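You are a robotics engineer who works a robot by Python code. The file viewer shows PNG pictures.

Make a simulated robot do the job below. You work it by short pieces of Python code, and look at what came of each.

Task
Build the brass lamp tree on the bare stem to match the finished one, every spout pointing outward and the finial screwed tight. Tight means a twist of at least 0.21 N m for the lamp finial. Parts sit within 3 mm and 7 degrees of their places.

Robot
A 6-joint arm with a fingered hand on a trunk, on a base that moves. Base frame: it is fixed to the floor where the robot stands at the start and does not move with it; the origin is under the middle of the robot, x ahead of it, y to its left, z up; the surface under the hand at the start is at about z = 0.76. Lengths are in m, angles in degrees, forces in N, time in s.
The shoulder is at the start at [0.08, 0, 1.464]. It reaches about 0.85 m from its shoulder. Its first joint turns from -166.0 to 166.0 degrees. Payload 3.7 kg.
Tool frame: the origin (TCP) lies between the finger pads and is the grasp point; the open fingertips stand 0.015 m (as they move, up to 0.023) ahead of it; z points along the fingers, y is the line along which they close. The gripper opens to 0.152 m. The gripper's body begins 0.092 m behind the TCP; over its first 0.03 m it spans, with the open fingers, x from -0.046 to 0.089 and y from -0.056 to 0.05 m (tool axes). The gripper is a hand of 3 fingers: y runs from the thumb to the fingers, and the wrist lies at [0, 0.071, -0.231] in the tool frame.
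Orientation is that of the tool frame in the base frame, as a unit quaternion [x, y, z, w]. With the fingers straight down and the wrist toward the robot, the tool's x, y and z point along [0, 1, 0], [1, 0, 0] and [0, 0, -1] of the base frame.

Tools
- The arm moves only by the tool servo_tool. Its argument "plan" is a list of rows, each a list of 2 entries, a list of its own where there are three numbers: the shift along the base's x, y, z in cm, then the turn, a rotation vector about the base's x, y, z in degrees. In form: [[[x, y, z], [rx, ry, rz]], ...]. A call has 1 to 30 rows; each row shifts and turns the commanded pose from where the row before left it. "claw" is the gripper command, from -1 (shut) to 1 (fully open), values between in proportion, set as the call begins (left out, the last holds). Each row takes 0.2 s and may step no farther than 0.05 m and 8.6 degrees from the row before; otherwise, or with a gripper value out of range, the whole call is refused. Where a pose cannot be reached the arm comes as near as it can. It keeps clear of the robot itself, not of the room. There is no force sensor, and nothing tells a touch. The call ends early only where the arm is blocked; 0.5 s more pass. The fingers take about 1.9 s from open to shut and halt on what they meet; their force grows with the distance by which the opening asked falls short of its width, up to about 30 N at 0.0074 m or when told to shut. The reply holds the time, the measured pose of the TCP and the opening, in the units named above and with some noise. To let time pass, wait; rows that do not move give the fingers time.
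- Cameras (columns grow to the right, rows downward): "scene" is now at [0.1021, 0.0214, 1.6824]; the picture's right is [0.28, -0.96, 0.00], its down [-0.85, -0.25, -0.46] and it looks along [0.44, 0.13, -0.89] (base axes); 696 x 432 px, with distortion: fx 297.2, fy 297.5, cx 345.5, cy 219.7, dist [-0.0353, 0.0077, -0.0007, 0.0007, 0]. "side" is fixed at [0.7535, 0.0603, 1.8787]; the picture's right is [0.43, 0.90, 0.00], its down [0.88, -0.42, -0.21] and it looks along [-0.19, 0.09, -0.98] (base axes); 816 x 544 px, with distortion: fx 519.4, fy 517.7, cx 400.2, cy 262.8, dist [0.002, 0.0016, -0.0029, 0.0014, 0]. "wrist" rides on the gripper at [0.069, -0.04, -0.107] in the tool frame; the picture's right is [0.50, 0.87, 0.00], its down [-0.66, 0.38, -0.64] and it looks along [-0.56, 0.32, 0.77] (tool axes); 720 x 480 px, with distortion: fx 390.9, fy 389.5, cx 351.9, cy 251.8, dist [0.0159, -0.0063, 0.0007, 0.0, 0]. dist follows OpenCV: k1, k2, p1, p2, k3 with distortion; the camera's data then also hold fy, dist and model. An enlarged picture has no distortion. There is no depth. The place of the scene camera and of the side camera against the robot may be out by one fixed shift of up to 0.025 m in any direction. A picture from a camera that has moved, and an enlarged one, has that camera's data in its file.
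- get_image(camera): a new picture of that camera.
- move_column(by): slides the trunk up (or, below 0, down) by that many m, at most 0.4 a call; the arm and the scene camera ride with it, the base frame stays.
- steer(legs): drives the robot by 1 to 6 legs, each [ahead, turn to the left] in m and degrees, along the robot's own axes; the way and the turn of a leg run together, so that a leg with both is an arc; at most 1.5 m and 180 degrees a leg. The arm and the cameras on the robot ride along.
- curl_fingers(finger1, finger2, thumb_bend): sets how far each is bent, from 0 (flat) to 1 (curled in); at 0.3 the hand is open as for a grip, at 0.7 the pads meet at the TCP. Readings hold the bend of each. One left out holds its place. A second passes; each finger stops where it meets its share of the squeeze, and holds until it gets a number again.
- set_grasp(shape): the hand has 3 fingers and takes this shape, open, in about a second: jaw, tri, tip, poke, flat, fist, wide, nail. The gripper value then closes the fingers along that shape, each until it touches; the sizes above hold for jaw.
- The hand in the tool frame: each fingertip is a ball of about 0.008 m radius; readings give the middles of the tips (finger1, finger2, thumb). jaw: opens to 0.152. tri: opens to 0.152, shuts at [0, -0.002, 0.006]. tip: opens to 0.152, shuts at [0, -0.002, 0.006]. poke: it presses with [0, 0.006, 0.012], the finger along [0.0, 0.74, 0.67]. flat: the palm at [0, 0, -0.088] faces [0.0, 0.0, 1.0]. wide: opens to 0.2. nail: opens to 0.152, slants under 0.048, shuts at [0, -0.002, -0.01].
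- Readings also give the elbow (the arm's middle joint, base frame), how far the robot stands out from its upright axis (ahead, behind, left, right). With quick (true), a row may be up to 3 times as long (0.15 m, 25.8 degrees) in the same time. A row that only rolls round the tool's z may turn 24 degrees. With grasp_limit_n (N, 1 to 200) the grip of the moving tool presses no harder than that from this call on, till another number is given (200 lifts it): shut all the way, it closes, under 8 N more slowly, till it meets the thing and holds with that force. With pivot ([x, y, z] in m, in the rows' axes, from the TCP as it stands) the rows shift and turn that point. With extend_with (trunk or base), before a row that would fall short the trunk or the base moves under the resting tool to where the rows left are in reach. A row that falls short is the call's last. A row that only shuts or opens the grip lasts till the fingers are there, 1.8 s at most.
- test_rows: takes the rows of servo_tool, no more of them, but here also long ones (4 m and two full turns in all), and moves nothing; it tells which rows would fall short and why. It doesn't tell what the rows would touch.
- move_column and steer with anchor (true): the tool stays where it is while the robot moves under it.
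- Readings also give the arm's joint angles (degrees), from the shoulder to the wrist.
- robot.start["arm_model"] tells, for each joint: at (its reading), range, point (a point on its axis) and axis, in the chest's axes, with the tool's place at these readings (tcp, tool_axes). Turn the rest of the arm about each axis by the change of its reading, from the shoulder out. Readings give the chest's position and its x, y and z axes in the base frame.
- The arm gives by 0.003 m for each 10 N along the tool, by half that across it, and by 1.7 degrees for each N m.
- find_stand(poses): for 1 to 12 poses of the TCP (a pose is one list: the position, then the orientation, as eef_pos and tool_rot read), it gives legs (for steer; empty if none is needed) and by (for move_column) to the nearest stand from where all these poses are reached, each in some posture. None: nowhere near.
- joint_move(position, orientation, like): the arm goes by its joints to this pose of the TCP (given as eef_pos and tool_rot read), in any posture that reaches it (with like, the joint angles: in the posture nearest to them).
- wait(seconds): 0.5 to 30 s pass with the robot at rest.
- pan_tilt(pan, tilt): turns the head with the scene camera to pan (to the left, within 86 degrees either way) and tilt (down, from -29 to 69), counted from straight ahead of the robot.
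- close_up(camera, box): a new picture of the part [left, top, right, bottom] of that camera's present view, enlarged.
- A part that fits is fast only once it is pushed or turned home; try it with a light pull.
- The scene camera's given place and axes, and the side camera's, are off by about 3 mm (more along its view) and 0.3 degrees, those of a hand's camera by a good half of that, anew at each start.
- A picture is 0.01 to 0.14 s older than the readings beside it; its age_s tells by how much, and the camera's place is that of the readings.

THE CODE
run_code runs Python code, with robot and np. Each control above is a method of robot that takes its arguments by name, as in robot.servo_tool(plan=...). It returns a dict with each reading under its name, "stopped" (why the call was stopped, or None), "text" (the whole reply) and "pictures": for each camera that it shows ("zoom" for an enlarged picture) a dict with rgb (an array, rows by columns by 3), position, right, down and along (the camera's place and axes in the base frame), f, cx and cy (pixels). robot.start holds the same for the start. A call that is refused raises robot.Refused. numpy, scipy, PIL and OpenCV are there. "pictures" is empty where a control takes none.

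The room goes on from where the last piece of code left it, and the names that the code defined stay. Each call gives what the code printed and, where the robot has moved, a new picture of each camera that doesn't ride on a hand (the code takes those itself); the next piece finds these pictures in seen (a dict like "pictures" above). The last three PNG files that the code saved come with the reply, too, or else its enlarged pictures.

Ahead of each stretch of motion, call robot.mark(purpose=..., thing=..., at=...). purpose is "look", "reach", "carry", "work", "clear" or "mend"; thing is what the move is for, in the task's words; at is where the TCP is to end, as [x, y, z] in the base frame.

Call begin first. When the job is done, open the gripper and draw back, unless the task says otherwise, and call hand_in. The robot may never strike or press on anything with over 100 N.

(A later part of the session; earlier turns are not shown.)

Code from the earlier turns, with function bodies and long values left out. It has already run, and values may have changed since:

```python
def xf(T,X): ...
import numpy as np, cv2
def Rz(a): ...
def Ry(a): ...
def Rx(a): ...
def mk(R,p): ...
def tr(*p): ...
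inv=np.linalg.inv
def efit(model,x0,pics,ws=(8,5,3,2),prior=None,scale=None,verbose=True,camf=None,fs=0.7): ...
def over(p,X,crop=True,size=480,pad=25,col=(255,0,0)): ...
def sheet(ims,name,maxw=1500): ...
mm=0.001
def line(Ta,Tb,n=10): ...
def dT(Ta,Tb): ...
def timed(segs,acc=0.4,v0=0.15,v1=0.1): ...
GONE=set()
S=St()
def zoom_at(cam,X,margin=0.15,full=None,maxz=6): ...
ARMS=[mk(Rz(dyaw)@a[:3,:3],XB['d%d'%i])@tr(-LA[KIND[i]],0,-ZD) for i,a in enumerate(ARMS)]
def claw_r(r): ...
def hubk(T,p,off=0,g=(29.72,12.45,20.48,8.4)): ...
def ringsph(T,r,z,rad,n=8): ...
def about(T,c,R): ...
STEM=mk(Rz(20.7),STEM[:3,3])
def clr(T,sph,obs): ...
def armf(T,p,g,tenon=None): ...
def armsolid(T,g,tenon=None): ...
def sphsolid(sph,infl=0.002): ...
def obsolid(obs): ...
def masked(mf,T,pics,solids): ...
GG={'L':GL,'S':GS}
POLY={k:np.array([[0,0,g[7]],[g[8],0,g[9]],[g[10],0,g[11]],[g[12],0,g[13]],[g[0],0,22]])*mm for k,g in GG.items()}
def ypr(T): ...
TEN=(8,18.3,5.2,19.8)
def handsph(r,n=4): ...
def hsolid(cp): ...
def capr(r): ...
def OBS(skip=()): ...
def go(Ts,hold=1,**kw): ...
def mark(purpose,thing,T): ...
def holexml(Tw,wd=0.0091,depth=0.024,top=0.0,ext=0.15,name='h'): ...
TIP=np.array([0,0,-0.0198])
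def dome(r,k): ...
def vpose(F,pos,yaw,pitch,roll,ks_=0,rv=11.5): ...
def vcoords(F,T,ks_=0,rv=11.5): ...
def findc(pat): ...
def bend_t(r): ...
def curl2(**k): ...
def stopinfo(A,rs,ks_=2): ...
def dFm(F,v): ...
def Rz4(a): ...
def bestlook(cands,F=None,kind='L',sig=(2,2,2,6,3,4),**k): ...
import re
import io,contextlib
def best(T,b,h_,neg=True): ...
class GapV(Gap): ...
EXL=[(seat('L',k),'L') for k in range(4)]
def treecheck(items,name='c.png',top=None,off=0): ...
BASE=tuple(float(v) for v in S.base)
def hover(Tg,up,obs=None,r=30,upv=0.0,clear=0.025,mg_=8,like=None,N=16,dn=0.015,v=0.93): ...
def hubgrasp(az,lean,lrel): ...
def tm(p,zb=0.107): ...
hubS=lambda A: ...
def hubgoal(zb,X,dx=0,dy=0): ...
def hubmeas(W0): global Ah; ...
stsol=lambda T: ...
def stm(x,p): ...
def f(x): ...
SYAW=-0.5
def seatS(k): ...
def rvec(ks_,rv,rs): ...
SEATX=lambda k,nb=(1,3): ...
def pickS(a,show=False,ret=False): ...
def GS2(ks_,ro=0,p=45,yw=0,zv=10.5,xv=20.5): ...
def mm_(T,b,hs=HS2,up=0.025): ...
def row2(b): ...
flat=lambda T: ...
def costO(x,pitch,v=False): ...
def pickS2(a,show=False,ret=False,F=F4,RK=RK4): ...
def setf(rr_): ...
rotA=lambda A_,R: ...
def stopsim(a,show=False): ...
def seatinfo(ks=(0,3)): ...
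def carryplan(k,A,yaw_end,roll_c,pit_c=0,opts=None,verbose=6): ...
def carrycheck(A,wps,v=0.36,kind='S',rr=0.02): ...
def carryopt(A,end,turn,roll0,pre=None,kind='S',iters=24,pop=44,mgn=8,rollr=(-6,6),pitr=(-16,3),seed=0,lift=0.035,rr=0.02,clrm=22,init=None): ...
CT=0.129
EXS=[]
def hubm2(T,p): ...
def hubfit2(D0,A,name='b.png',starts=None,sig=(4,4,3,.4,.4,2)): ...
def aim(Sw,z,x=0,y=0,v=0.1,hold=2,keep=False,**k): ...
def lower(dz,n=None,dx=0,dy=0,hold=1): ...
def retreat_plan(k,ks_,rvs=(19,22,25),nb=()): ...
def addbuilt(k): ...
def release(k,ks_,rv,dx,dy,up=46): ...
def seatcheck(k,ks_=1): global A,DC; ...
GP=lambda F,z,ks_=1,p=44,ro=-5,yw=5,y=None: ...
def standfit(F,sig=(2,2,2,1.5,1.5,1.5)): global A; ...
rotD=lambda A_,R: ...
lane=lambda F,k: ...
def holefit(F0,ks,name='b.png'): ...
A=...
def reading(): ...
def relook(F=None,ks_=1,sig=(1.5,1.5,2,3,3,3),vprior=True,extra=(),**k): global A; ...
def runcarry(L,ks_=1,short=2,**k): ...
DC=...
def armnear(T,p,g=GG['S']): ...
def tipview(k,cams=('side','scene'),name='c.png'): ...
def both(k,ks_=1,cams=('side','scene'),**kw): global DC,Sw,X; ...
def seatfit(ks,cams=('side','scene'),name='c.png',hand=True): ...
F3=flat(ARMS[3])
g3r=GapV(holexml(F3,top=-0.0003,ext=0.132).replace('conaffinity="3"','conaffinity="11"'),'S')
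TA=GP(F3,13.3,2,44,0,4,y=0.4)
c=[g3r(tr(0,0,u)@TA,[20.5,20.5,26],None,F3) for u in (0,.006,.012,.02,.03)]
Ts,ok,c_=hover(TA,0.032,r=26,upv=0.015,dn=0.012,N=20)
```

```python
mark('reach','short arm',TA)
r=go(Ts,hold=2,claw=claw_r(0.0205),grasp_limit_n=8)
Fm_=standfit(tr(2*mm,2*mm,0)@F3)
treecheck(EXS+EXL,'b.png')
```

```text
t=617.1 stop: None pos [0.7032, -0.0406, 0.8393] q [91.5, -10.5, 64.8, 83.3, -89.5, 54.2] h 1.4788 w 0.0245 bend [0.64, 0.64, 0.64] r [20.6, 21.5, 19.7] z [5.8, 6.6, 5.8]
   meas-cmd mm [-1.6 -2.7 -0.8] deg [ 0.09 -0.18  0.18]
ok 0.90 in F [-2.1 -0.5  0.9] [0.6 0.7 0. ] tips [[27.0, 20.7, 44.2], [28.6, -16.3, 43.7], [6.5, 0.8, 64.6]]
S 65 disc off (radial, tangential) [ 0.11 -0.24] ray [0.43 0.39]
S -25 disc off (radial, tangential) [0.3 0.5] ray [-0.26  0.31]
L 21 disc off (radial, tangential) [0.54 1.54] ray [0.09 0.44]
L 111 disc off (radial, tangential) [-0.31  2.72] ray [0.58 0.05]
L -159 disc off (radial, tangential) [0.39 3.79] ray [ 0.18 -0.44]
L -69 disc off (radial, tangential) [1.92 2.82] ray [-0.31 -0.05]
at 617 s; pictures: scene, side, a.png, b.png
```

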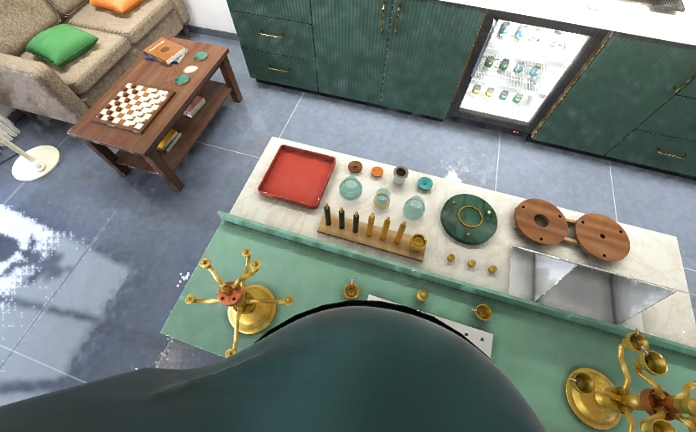

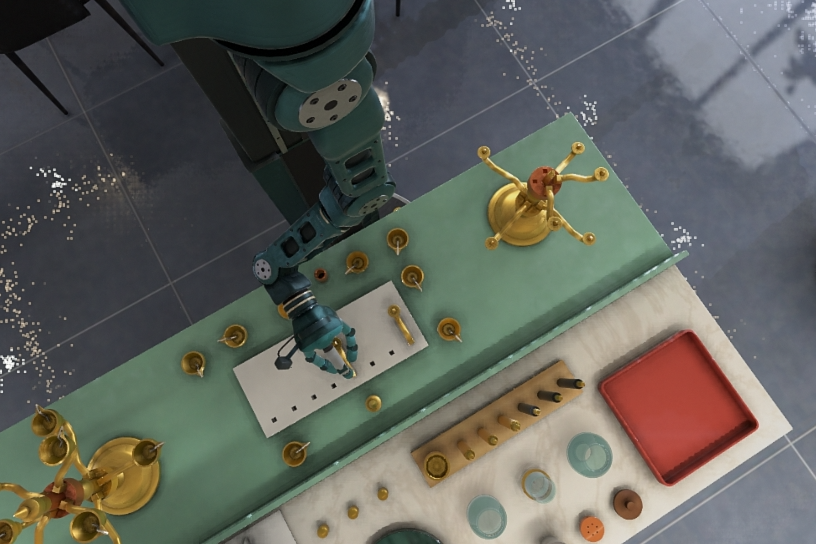

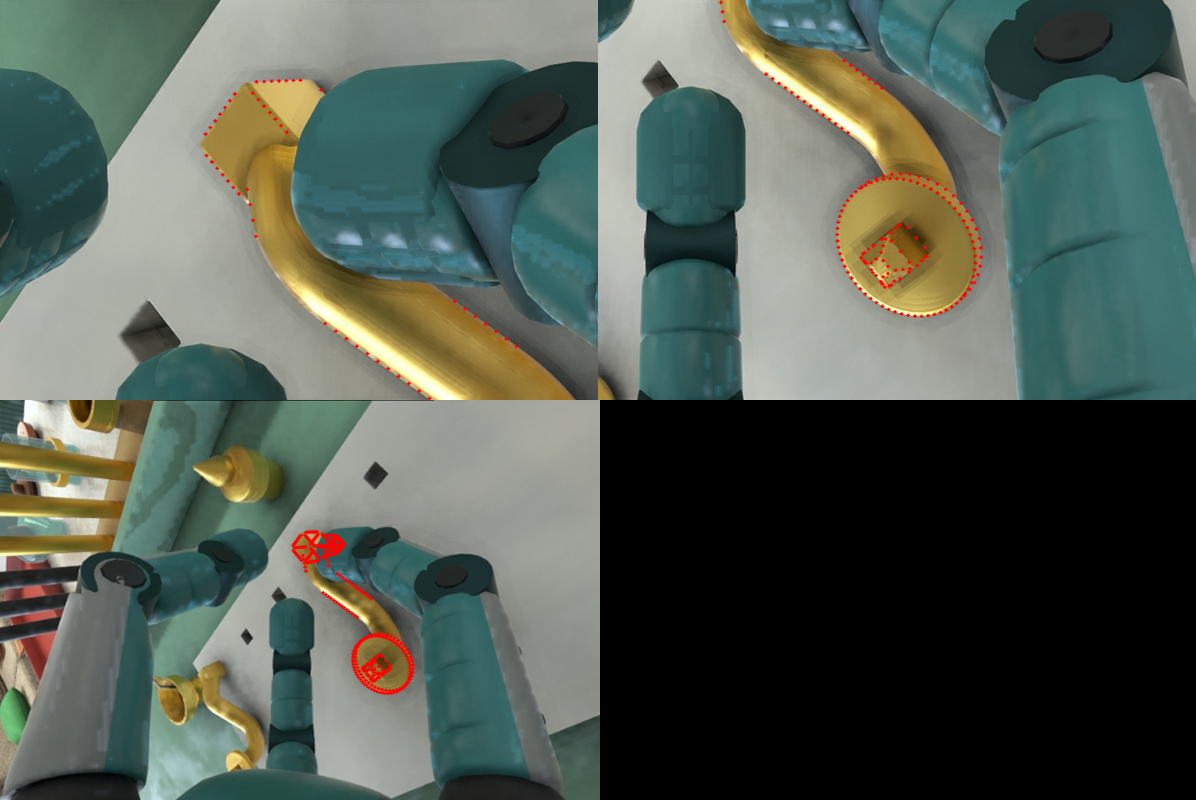

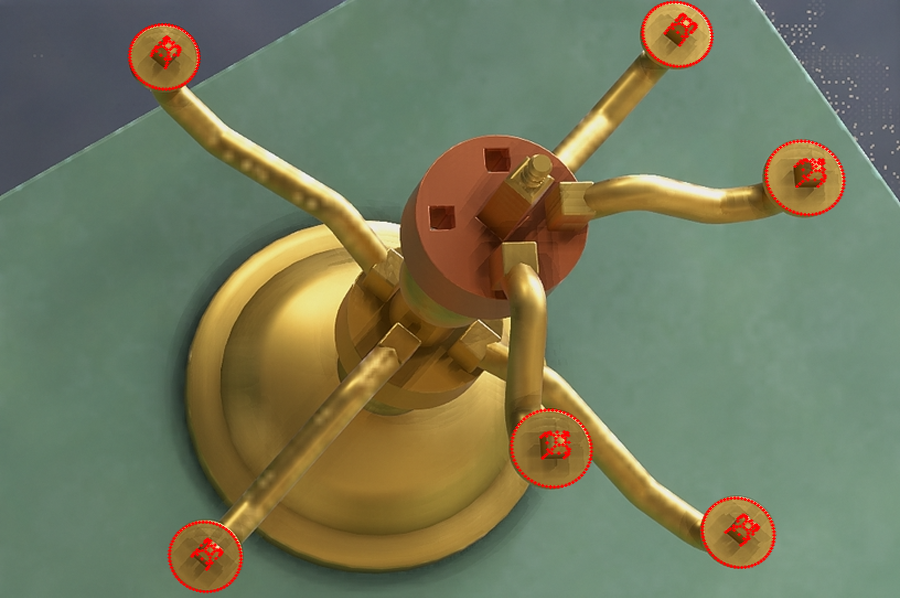

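```python
TA=GP(Fm_,13.3,2,44,0,4,y=0.4)
r=go(timed([(line(S.cmd,tr(0,0,0.014)@TA),0.18)],acc=0.1,v0=0.08,v1=0.05),hold=1)
curl2(thumb_bend=bend_t(26))
Fm_=standfit(Fm_);print((inv(F3)@Fm_)[:3,3]*1000)
```

```text
t=618.1 stop: None pos [0.7081, -0.0383, 0.8239] q [90.1, -7.9, 57.4, 83.9, -88.3, 49.4] h 1.4788 w 0.0245 bend [0.64, 0.64, 0.64] r [20.6, 21.5, 19.7] z [5.8, 6.6, 5.8]
   meas-cmd mm [-0.8 -2.8  0.9] deg [ 0.02 -0.29 -0.02]
t=618.9 stop: None pos [0.708, -0.0381, 0.8241] q [90.1, -7.9, 57.5, 83.9, -88.3, 49.5] h 1.4788 w 0.0248 bend [0.64, 0.64, 0.61] r [20.6, 21.5, 24.9] z [5.8, 6.6, 5.9]
[[0.018, 0.01, 0.0058], [-0.0191, 0.0099, 0.0066], [-0.0002, -0.0249, 0.0059]] meas-cmd [-0.9 -2.6  1.1]
ok 0.89 in F [-0.6  0.4 -1.3] [-0.   0.7 -0. ] tips [[23.5, 18.3, 28.3], [25.5, -18.8, 27.8], [-0.7, -1.6, 52.2]]
[-4.8073 -2.005  -0.4646]
at 619 s; pictures: scene, side, a.png
```

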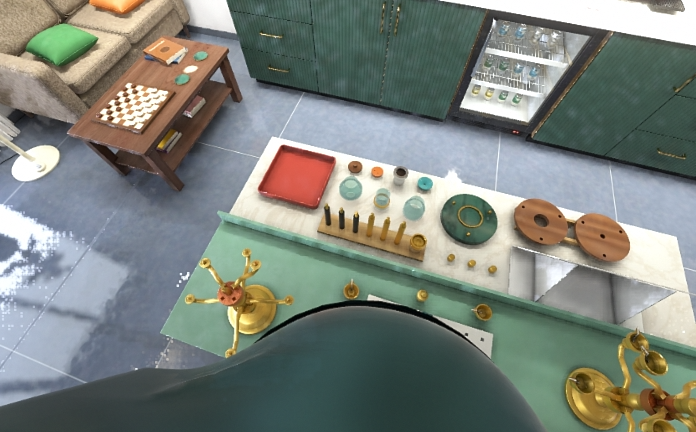

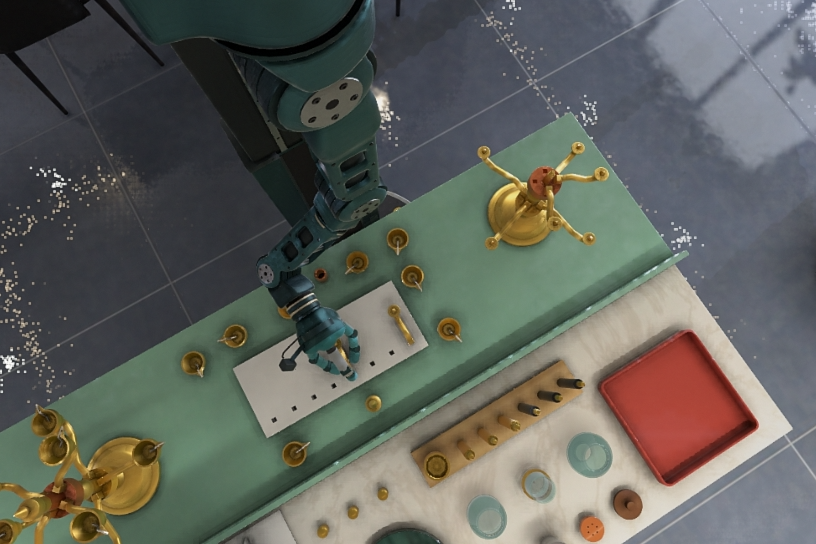

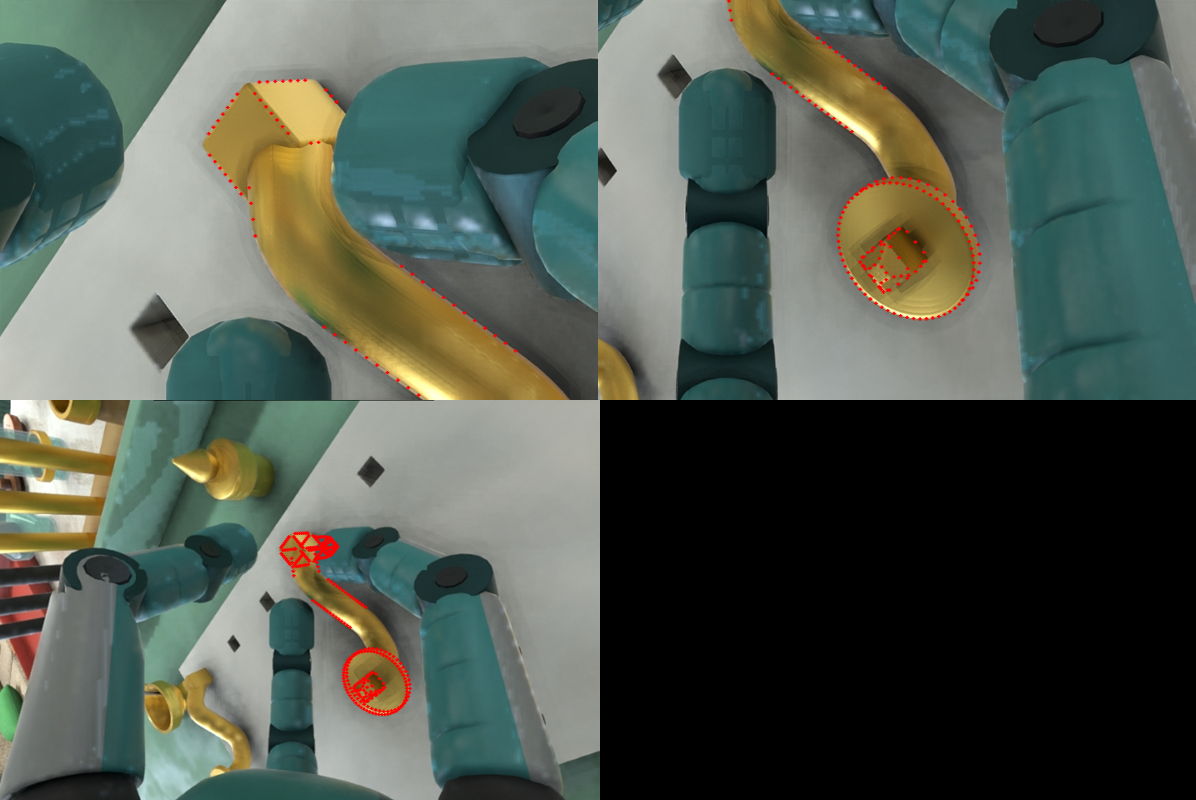

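```python
TA=GP(Fm_,13.2,2,44,0,4,y=0.4);print((inv(Fm_)[:3,:3]@dT(S.cmd,TA)[0]*1000).round(1))
r=go(line(S.cmd,TA,4),hold=1)
curl2(finger1=0.70,finger2=0.70)
_=standfit(Fm_,sig=(1.5,1.5,2.5,2,2,2));stopinfo(A,(S.rt[2]*1000,21),2)
```

```text
[ -0.6   0.4 -15.4]
t=620.2 stop: None pos [0.7081, -0.0381, 0.8072] q [89.8, -4.7, 48.7, 84.3, -87.5, 44.0] h 1.4788 w 0.0248 bend [0.64, 0.64, 0.61] r [20.6, 21.5, 24.9] z [5.8, 6.6, 5.9]
   meas-cmd mm [-1.5 -2.3 -0.4] deg [-0.02 -0.12  0.06]
t=621.4 stop: None pos [0.708, -0.0379, 0.8072] q [89.8, -4.7, 48.8, 84.2, -87.5, 44.1] h 1.4788 w 0.0186 bend [0.68, 0.67, 0.61] r [12.7, 12.8, 24.9] z [6.5, 6.2, 5.9]
[[0.0111, 0.0061, 0.0065], [-0.0114, 0.0059, 0.0062], [-0.0002, -0.0249, 0.0059]] meas-cmd [-1.6 -2.1 -0.4]
ok 0.89 in F [0.1 0.8 0.9] [-0.3  1.  -1.3] tips [[20.1, 10.5, 14.5], [21.8, -12.0, 14.3], [-1.3, -2.9, 35.8]]
stop dome in arm frame [(np.float64(24.900803199896984), [-4.1, -2.9, 36.2]), (21, [-1.3, -2.7, 33.5])] V tips [[20.1, 10.5, 14.5], [21.8, -12.0, 14.3]] stop tip [-1.3 -2.9 35.8]
at 621 s; pictures: scene, side, a.png
```

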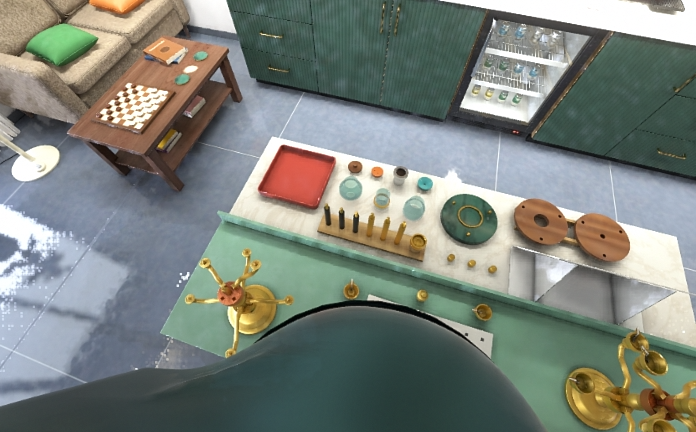

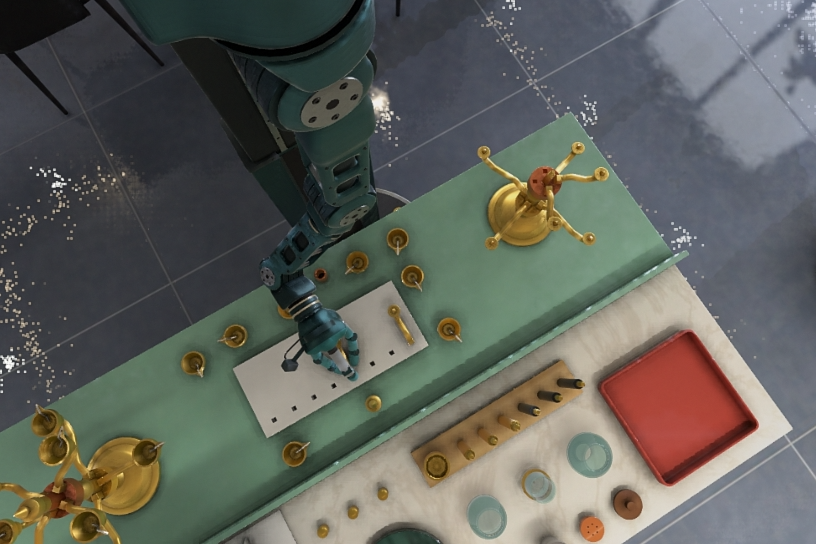

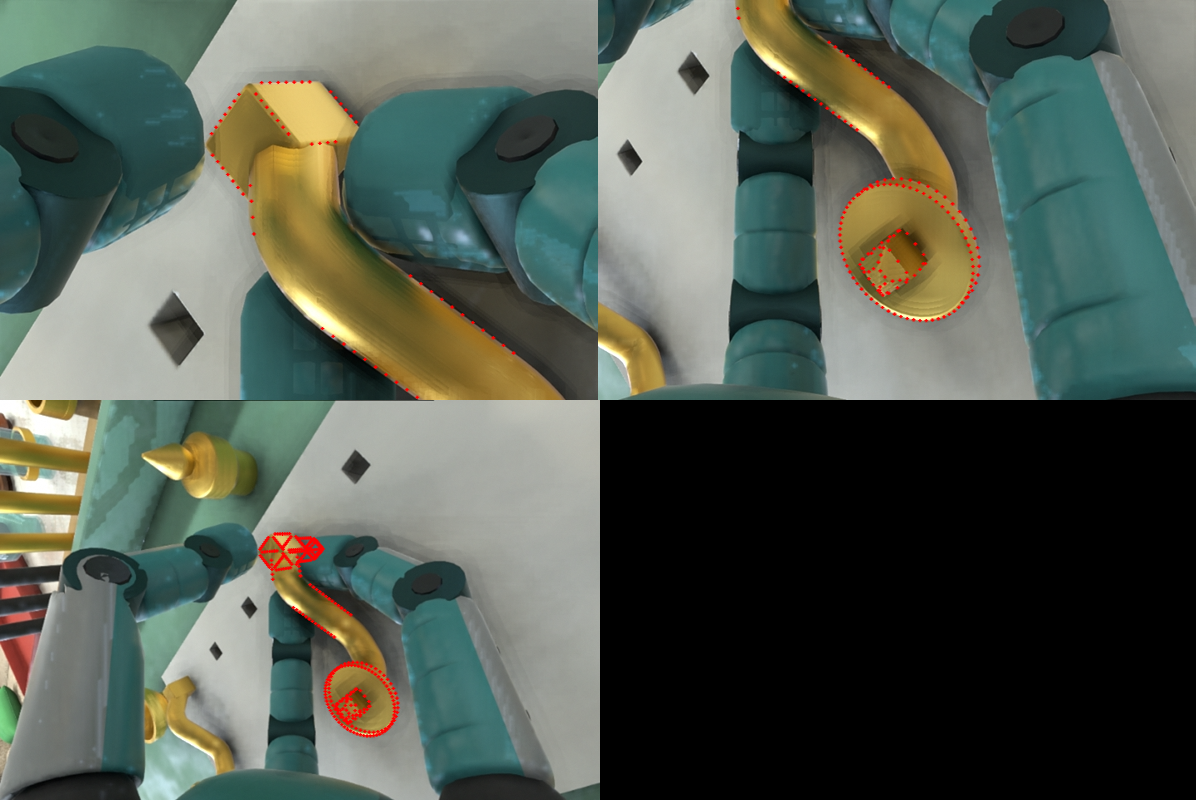

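```python
r=go([S.cmd,dFm(Fm_,[0,0.4,-2.5])@S.cmd],hold=1)
curl2(finger1=0.70,finger2=0.70)
def jamlook(F,ks_,dzs=(0,2,4,6),sig=(2,2,2,3,3,3)):
    global A
    A=bestlook([inv(S.cmd)@F@tr(0,0,dz*mm)@mk(Ry(p),[0,0,0]) for dz in dzs for p in ((1,) if dz<3 else (1,4))],F,kind='S',sig=sig,tenon=None);stopinfo(A,(S.rt[ks_]*1000,21,20),ks_);print('ok %.2f'%S.ok,vcoords(np.eye(4),inv(A),ks_),'tip',(xf(inv(F)@S.cmd@A,TIP)[0]*1000).round(1),ypr(inv(F)@S.cmd@A))
jamlook(Fm_,2)
```

```text
t=622.0 stop: None pos [0.7065, -0.0383, 0.8043] q [89.8, -3.9, 46.9, 84.3, -87.4, 43.0] h 1.4788 w 0.0164 bend [0.69, 0.68, 0.61] r [10.1, 11.5, 24.9] z [7.1, 7.7, 5.9]
   meas-cmd mm [-3.1 -2.1 -0.8] deg [-0.02 -0.12  0.06]
t=622.9 stop: None pos [0.7066, -0.0381, 0.804] q [89.7, -3.9, 46.9, 84.3, -87.3, 43.0] h 1.4788 w 0.0164 bend [0.69, 0.68, 0.61] r [9.7, 11.3, 24.9] z [7.1, 7.3, 5.9]
[[0.0081, 0.0054, 0.0071], [-0.0097, 0.0058, 0.0073], [-0.0002, -0.0249, 0.0059]] meas-cmd [-3.  -1.9 -1.1]
[(179, [(48, 60), (152, 170)]), (178, [(47, 60), (152, 169)]), (176, [(47, 60), (151, 170)]), (175, [(47, 60), (150, 169)]), (175, [(47, 60), (150, 169)]), (173, [(46, 60), (150, 169)])]
  fit ['44/60 med 0.71', '151/169 med 0.36']
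tube (y,z) at x=-15,0,15: [214.44, -55.35] [0.28, -1.74] [-213.87, 51.88] hump x 0.3 tenon end [ 0.69 11.29 43.61]
in F [28.7  1.  24.8  0.2  1.2 -1.2] tip [ -0.9   0.  -18. ] sd [0.1 0.1 0.1 0.2 0.1 0.1]
stop dome in arm frame [(np.float64(24.900803199896984), [-3.7, -2.0, 32.9]), (21, [-0.8, -1.8, 30.1]), (20, [-0.1, -1.7, 29.5])] V tips [[20.0, 8.1, 11.1], [21.3, -9.6, 10.4]] stop tip [-0.8 -2.  32.4]
ok 0.87 [20.6  0.1  9.3  3.8 42.8  1.1] tip [ -0.9   0.  -18. ] [ 0.2  1.2 -1.2]
at 623 s; pictures: scene, side, a.png
```

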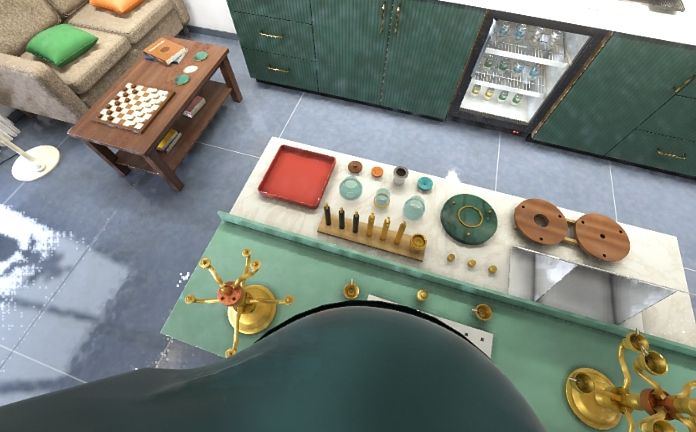

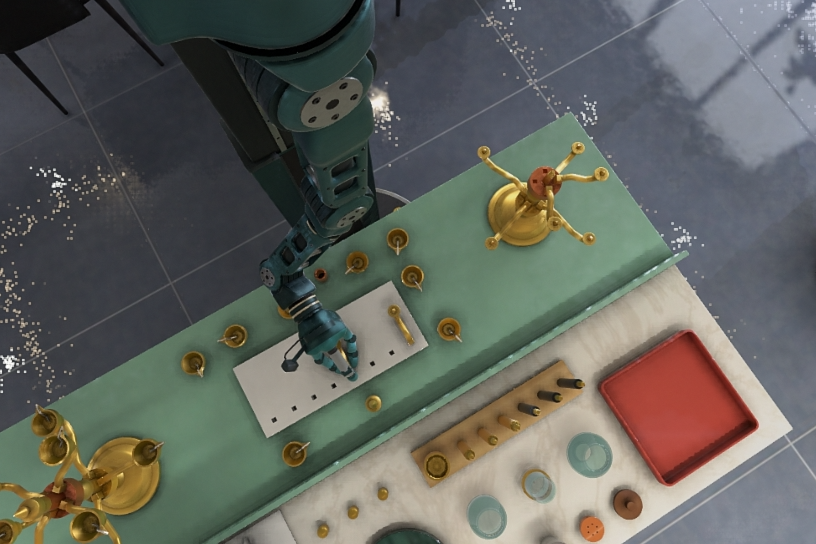

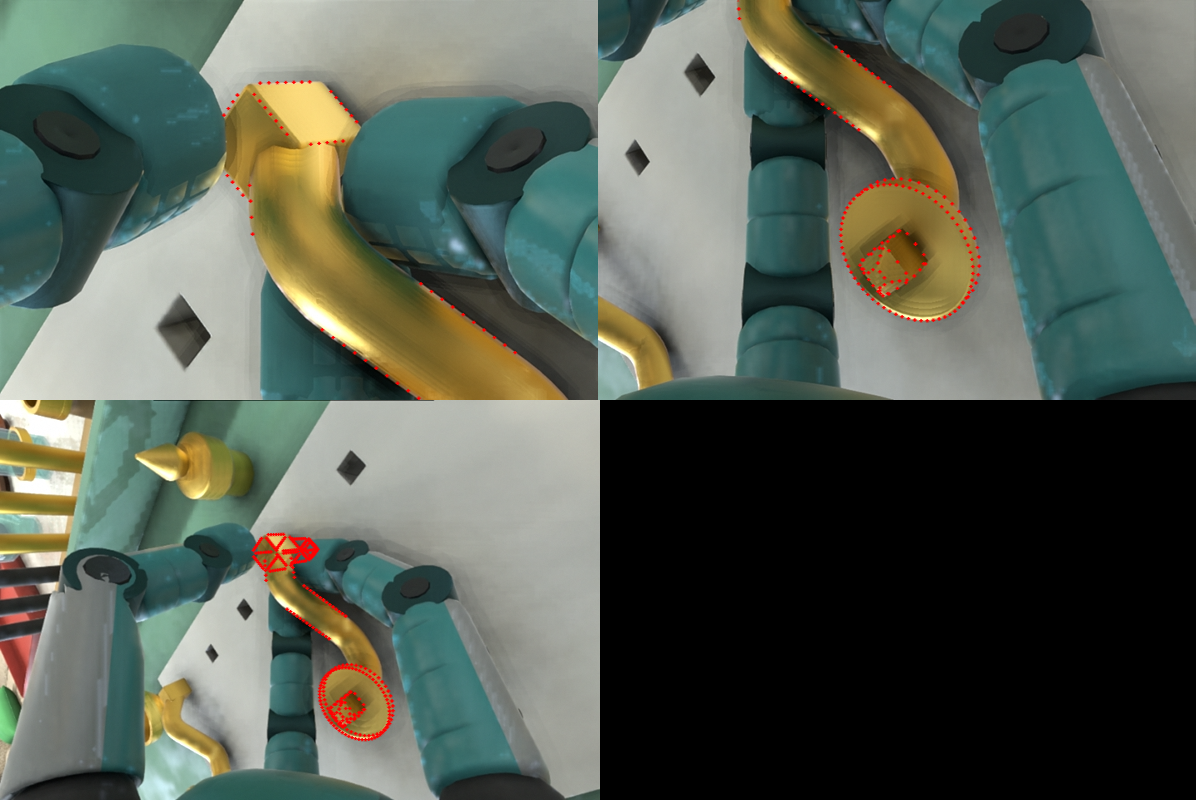

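```python
r=go([S.cmd,dFm(Fm_,[0,0,2.2])@S.cmd],hold=1)
if S.rt[[0,1]].max()>0.009: curl2(finger1=0.70,finger2=0.703)
jamlook(Fm_,2,dzs=(2,4,6))
```

```text
t=624.4 stop: None pos [0.7081, -0.0394, 0.8077] q [89.8, -4.5, 48.6, 84.3, -87.4, 44.1] h 1.4788 w 0.0157 bend [0.69, 0.68, 0.61] r [9.7, 11.3, 24.9] z [5.0, 7.3, 5.9]
   meas-cmd mm [-1.5 -3.2  0.4] deg [ 0.01 -0.15 -0.01]
t=625.3 stop: None pos [0.7081, -0.0393, 0.8077] q [89.7, -4.5, 48.6, 84.3, -87.4, 44.1] h 1.4788 w 0.0158 bend [0.7, 0.7, 0.61] r [8.7, 7.3, 24.9] z [6.9, 6.1, 5.9]
[[0.008, 0.0034, 0.0069], [-0.0061, 0.0041, 0.0061], [-0.0002, -0.0249, 0.0059]] meas-cmd [-1.5 -3.1  0.4]
[(176, [(43, 59), (153, 165)]), (175, [(42, 59), (153, 165)]), (173, [(41, 59), (153, 165)]), (173, [(41, 59), (153, 165)]), (171, [(40, 59), (153, 165)])]
  fit ['48/58 med 0.69', '152/164 med 0.22']
tube (y,z) at x=-15,0,15: [320.34, -91.44] [36.24, -13.84] [-247.86, 63.76] hump x 2.3 tenon end [-0.2   9.58 41.76]
in F [27.8  3.4 30.   2.8  0.  -3.8] tip [ -0.8  -0.9 -13.3] sd [0.1 0.1 0.1 0.1 0.1 0.1]
stop dome in arm frame [(np.float64(24.900803199896984), [-2.7, -3.2, 30.4]), (21, [0.1, -3.0, 27.6]), (20, [0.8, -2.9, 26.9])] V tips [[19.6, 6.6, 10.1], [20.9, -7.4, 9.2]] stop tip [ 0.1 -3.3 29.8]
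ok 0.88 [21.1 -1.1  6.4  1.2 43.9  3.8] tip [ -0.8  -0.9 -13.3] [ 2.8  0.  -3.8]
at 625 s; pictures: scene, side, a.png
```

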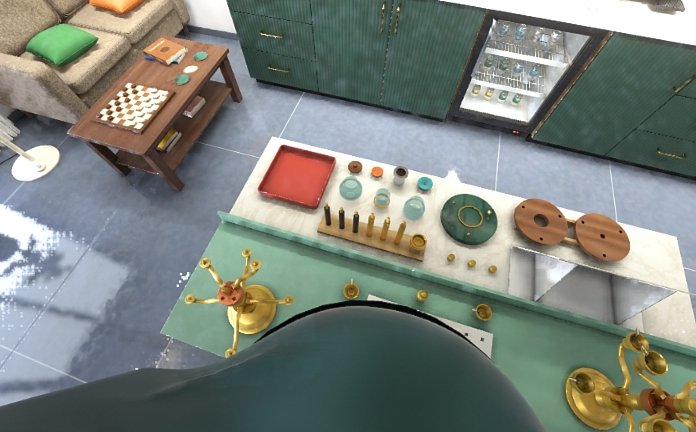

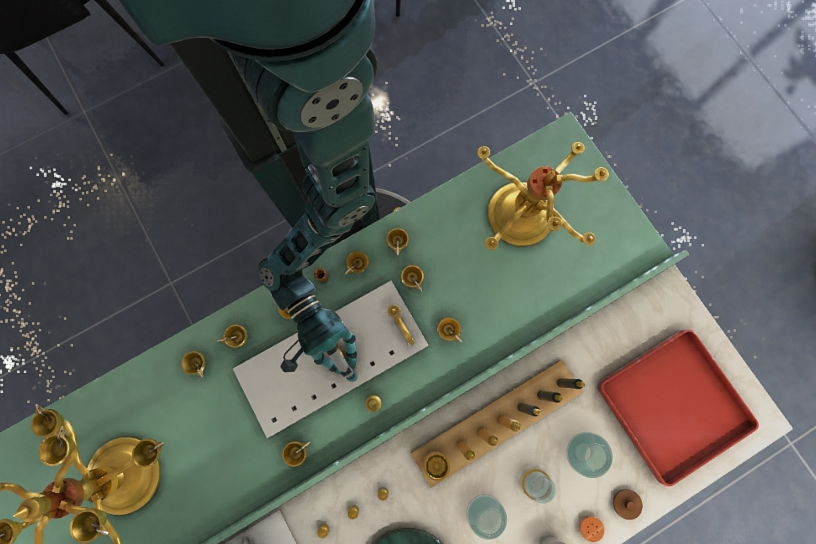

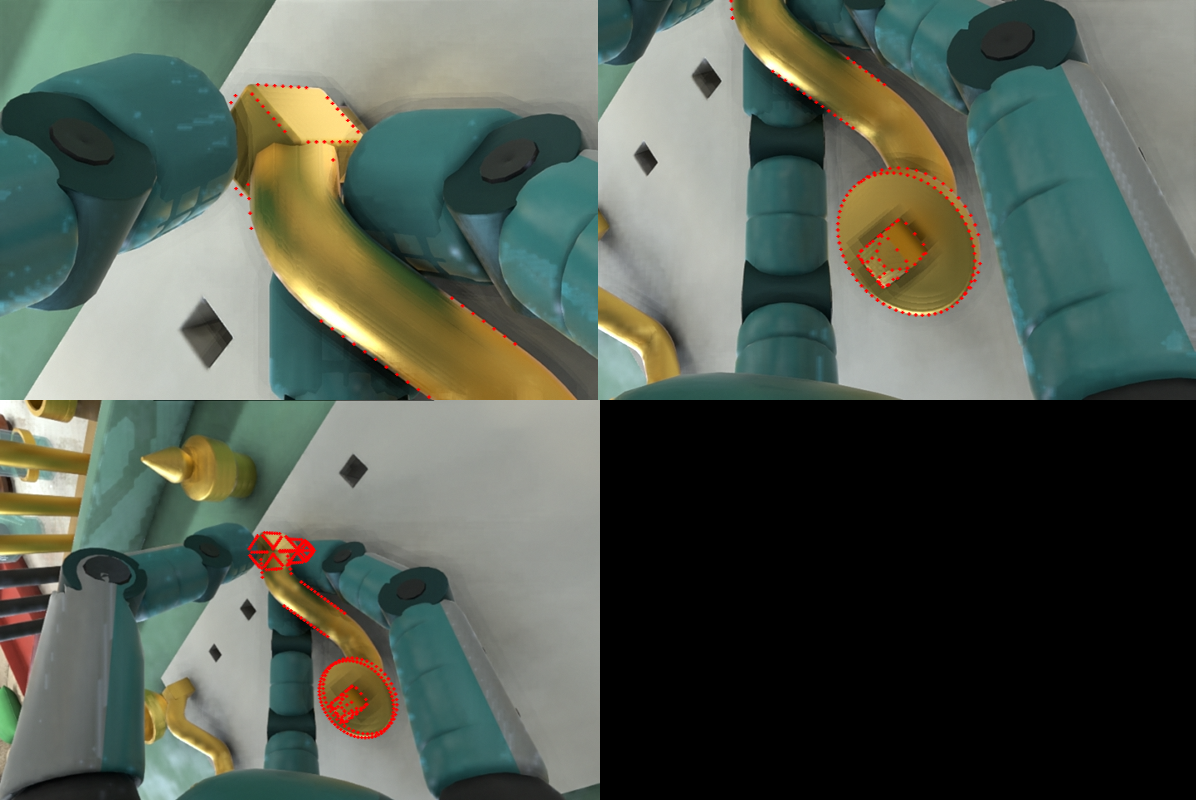

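```python
Aw=S.cmd@A;T=about(dFm(Fm_,[0,-1.9,0])@S.cmd,xf(Aw,[0.021,0,0.012])[0],Rz(-1.5))
r=go([S.cmd,T],hold=1)
relook(Fm_,2,tenon=None,sig=(2,2,2,3,3,3));stopinfo(A,(S.rt[2]*1000,21,20),2);print(xf(inv(Fm_)@S.cmd@A,TIP)*1000,ypr(inv(Fm_)@S.cmd@A))
```

```text
t=625.9 stop: None pos [0.7084, -0.037, 0.8073] q [89.6, -5.7, 49.8, 85.4, -86.3, 44.2] h 1.4788 w 0.0157 bend [0.7, 0.71, 0.61] r [8.2, 7.0, 24.9] z [7.1, 4.5, 5.9]
   meas-cmd mm [-1.1 -2.7  0. ] deg [-0.03 -0.16  0.07]
ok 0.91 [(188, np.float64(-1.2)), (188, np.float64(-1.2)), (188, np.float64(-1.2)), (188, np.float64(-1.2)), (188, np.float64(-1.2)), (188, np.float64(-1.2)), (179, np.float64(-1.3))] 
 change [ 0.1  0.7  0.4  0.1 -0.4 -1.1] grip [21.1 -1.4  5.9  2.3 44.3  3.8] r [ 8.2  7.  24.9] world [-176.    -0.5   -3.7]
stop dome in arm frame [(np.float64(24.900803199896984), [-2.5, -4.0, 30.0]), (21, [0.3, -3.7, 27.2]), (20, [1.0, -3.6, 26.5])] V tips [[19.9, 5.4, 8.8], [21.7, -7.8, 10.4]] stop tip [ 0.3 -4.  29.5]
[[ -0.6793  -1.4382 -12.9829]] [ 0.2 -0.5 -3.7]
at 626 s; pictures: scene, side, a.png
```

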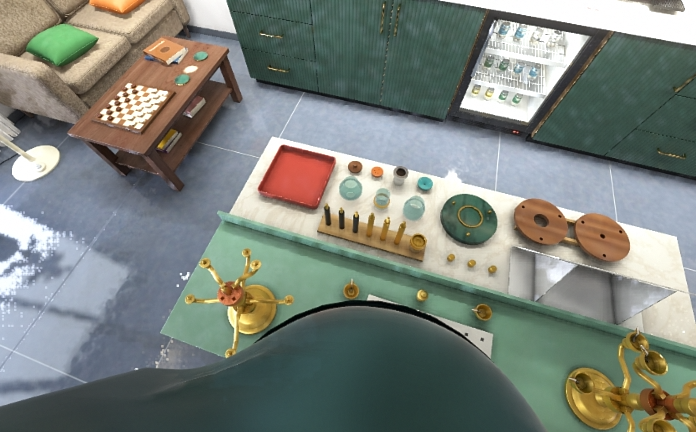

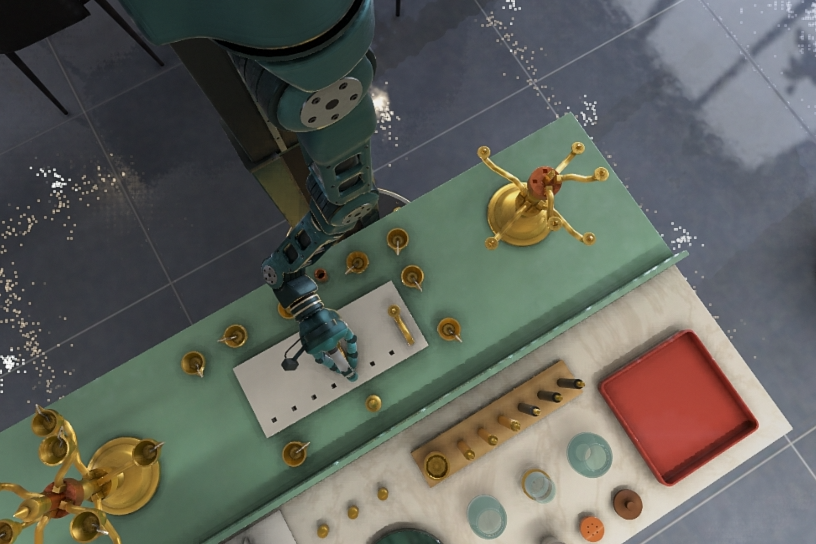

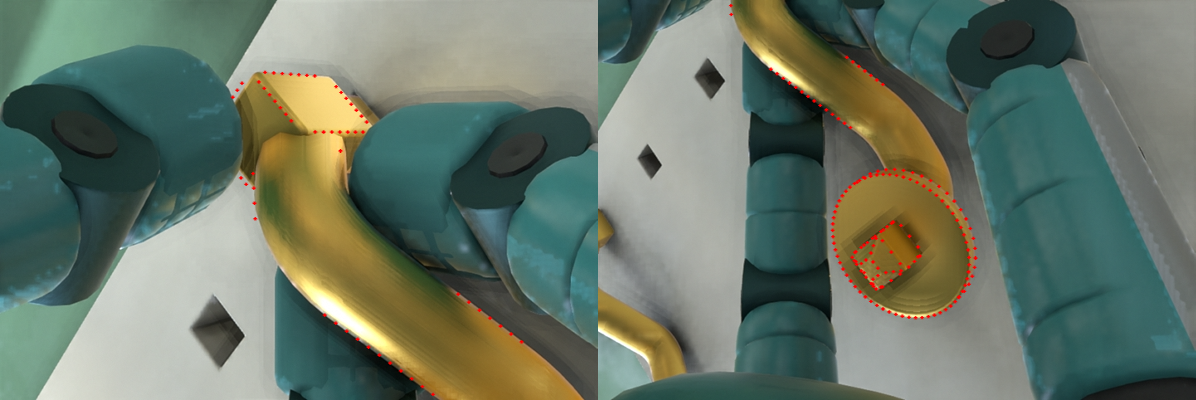

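```python
z1=zoom_at('side',xf(F3,np.array([[-.02,-.03,0],[.07,.03,0.04],[-.02,.03,0],[.07,-.03,0]])),margin=0.0)
Am=inv(Fm_@inv(F3))@S.cmd@A
pts=np.r_[armf(Am,z1,GG['S'],TEN)[0],xf(inv(Fm_@inv(F3))@S.cmd,S.tips)]
im=over(z1,pts,size=800,pad=30);sheet([im],'c.png',maxw=1400)
print(POLY)
```

```text
{'L': array([[0.    , 0.    , 0.008 ],
       [0.0287, 0.    , 0.0236],
       [0.0827, 0.    , 0.0056],
       [0.106 , 0.    , 0.0106],
       [0.115 , 0.    , 0.022 ]]), 'S': array([[0.    , 0.    , 0.0081],
       [0.0185, 0.    , 0.0233],
       [0.0503, 0.    , 0.0058],
       [0.0635, 0.    , 0.0095],
       [0.0702, 0.    , 0.022 ]])}
at 626 s; pictures: c.png
```

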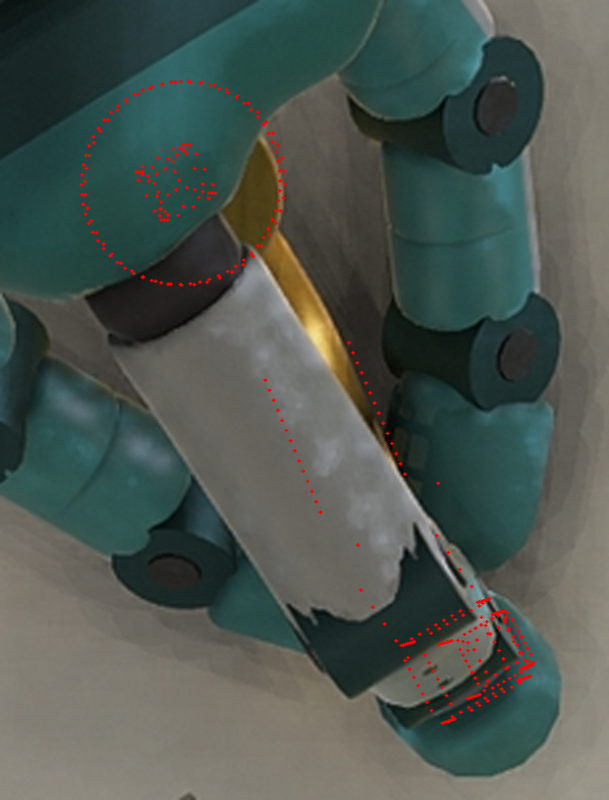

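```python
Aw=S.cmd@A;R_=Fm_[:3,:3];T=about(S.cmd,xf(Aw,[0.0205,0,0.019])[0],R_@Rz(-5)@Rx(-2.5)@R_.T)
r=go(line(S.cmd,T,2),hold=1)
relook(Fm_,2,tenon=None,sig=(2,2,2,3,3,3),extra=(Rz(4),));stopinfo(A,(S.rt[2]*1000,21,20),2);print(xf(inv(Fm_)@S.cmd@A,TIP)*1000,ypr(inv(Fm_)@S.cmd@A))
```

```text
t=626.5 stop: None pos [0.7085, -0.035, 0.8084] q [89.4, -8.0, 52.1, 88.8, -83.0, 47.1] h 1.4788 w 0.0153 bend [0.7, 0.71, 0.61] r [7.7, 7.0, 24.9] z [6.4, 4.5, 5.9]
   meas-cmd mm [-1.2 -1.   1. ] deg [ 0.1  -0.05  0.27]
ok 0.86 [(148, np.float64(-2.3)), (148, np.float64(-2.3)), (146, np.float64(-2.3)), (146, np.float64(-2.3)), (142, np.float64(-2.3)), (142, np.float64(-2.3)), (142, np.float64(-2.3)), (142, np.float64(-2.3))] 
 change [ 0.3  0.2  0.1  3.8 -0.6  4. ] grip [20.7 -2.7  5.7 -1.7 44.9 -0. ] r [ 7.7  7.  24.9] world [-176.9   -0.7   -2.5]
stop dome in arm frame [(np.float64(24.900803199896984), [-2.7, -2.0, 30.1]), (21, [0.0, -2.1, 27.3]), (20, [0.7, -2.1, 26.6])] V tips [[20.1, 4.1, 9.1], [20.9, -8.8, 10.6]] stop tip [ 0.1 -2.3 29.6]
[[ -0.3919   0.0953 -12.8334]] [-0.7 -0.7 -2.5]
at 627 s; pictures: scene, side, a.png
```

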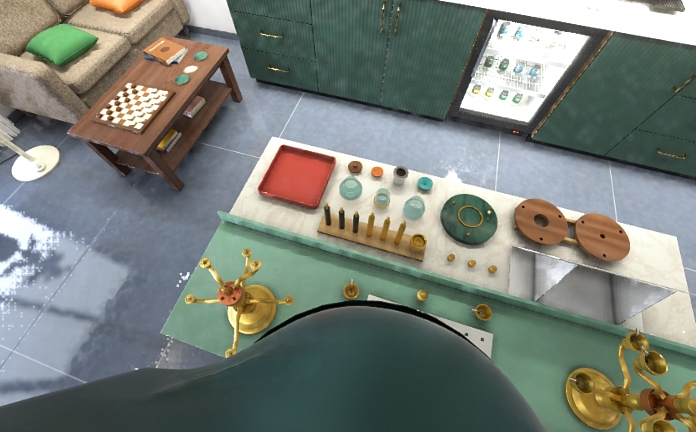

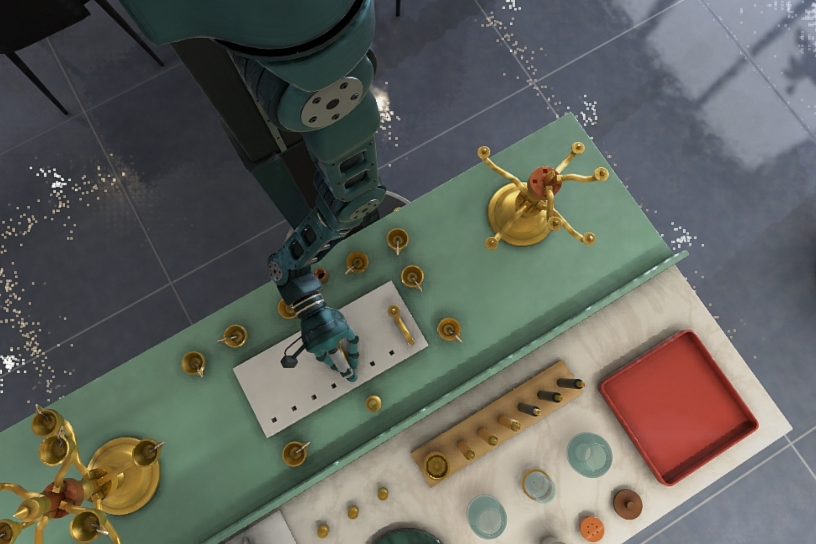

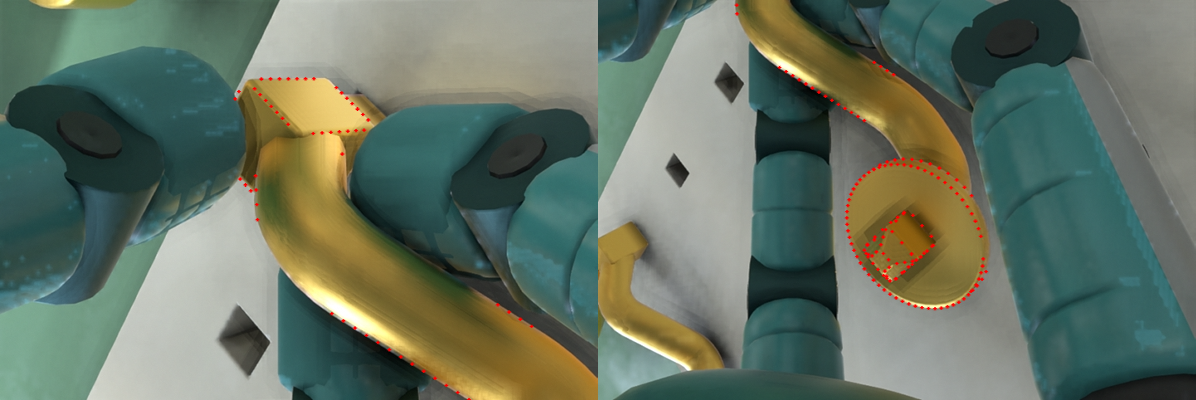

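```python
Tp=vpose(F3,[21.7,2.5,8.1],3,38.2,-0.7,1)
print('last',[(r_,g3r(Tp,[22,r_,22],None,F3)['part']) for r_ in (20,21.5,23)],(xf(inv(F3)@Tp,dome(21.5,1))*1000).round(1))
Tn=F3@inv(A)
print('now',[(r_,g3r(Tn,[22,22,r_],None,F3)['part']) for r_ in (19,20,21,22,23)])
for p in (38,41):
    Tn=vpose(F3,[21,-1,7],-1.7,p,0,2);print(p,[(r_,g3r(Tn,[22,22,r_],None,F3)['part']) for r_ in (19,20,21,22,23)])
```

```text
last [(20, -1.4), (21.5, -0.1), (23, 0.8)] [[-2.   1.2 26.4]]
now [(19, -2.4), (20, -1.4), (21, -0.4), (22, 0.6), (23, 1.6)]
38 [(19, -2.2), (20, -1.2), (21, -0.5), (22, 0.1), (23, 0.7)]
41 [(19, -1.9), (20, -0.9), (21, 0.1), (22, 1.1), (23, 2.0)]
at 627 s; pictures: none, as the robot has not moved
```

```python
curl2(finger1=0.70,finger2=0.703,thumb_bend=bend_t(21.1))
relook(Fm_,2,tenon=None,sig=(2,2,2,3,3,3));stopinfo(A,(S.rt[2]*1000,),2);print(xf(inv(Fm_)@S.cmd@A,TIP)*1000,ypr(inv(Fm_)@S.cmd@A))
```

```text
t=627.4 stop: None pos [0.7098, -0.0356, 0.8071] q [89.4, -8.0, 52.1, 88.8, -83.0, 46.9] h 1.4788 w 0.0123 bend [0.69, 0.71, 0.63] r [9.7, 7.4, 21.2] z [6.1, 6.0, 5.9]
[[0.0083, 0.005, 0.0061], [-0.0064, 0.0038, 0.006], [0.0, -0.0212, 0.0059]] meas-cmd [ 0.1 -1.6 -0.3]
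ok 0.88 [(144, np.float64(-2.3)), (143, np.float64(-2.3)), (143, np.float64(-2.3)), (143, np.float64(-2.3)), (143, np.float64(-2.3)), (143, np.float64(-2.3)), (143, np.float64(-2.3))] 
 change [ 0.2  0.3  0.5 -0.4  1.3  0.9] grip [20.3 -3.3  5.6 -2.6 43.6  0.4] r [ 9.7  7.4 21.2] world [-176.1    0.6   -2.9]
stop dome in arm frame [(np.float64(21.2), [-1.0, -2.5, 26.9])] V tips [[21.0, 5.0, 8.3], [19.6, -9.7, 9.1]] stop tip [ 1.8 -2.6 26.5]
[[ -0.6144   0.2355 -12.332 ]] [ 0.1  0.6 -2.9]
at 627 s; pictures: scene, side, a.png
```

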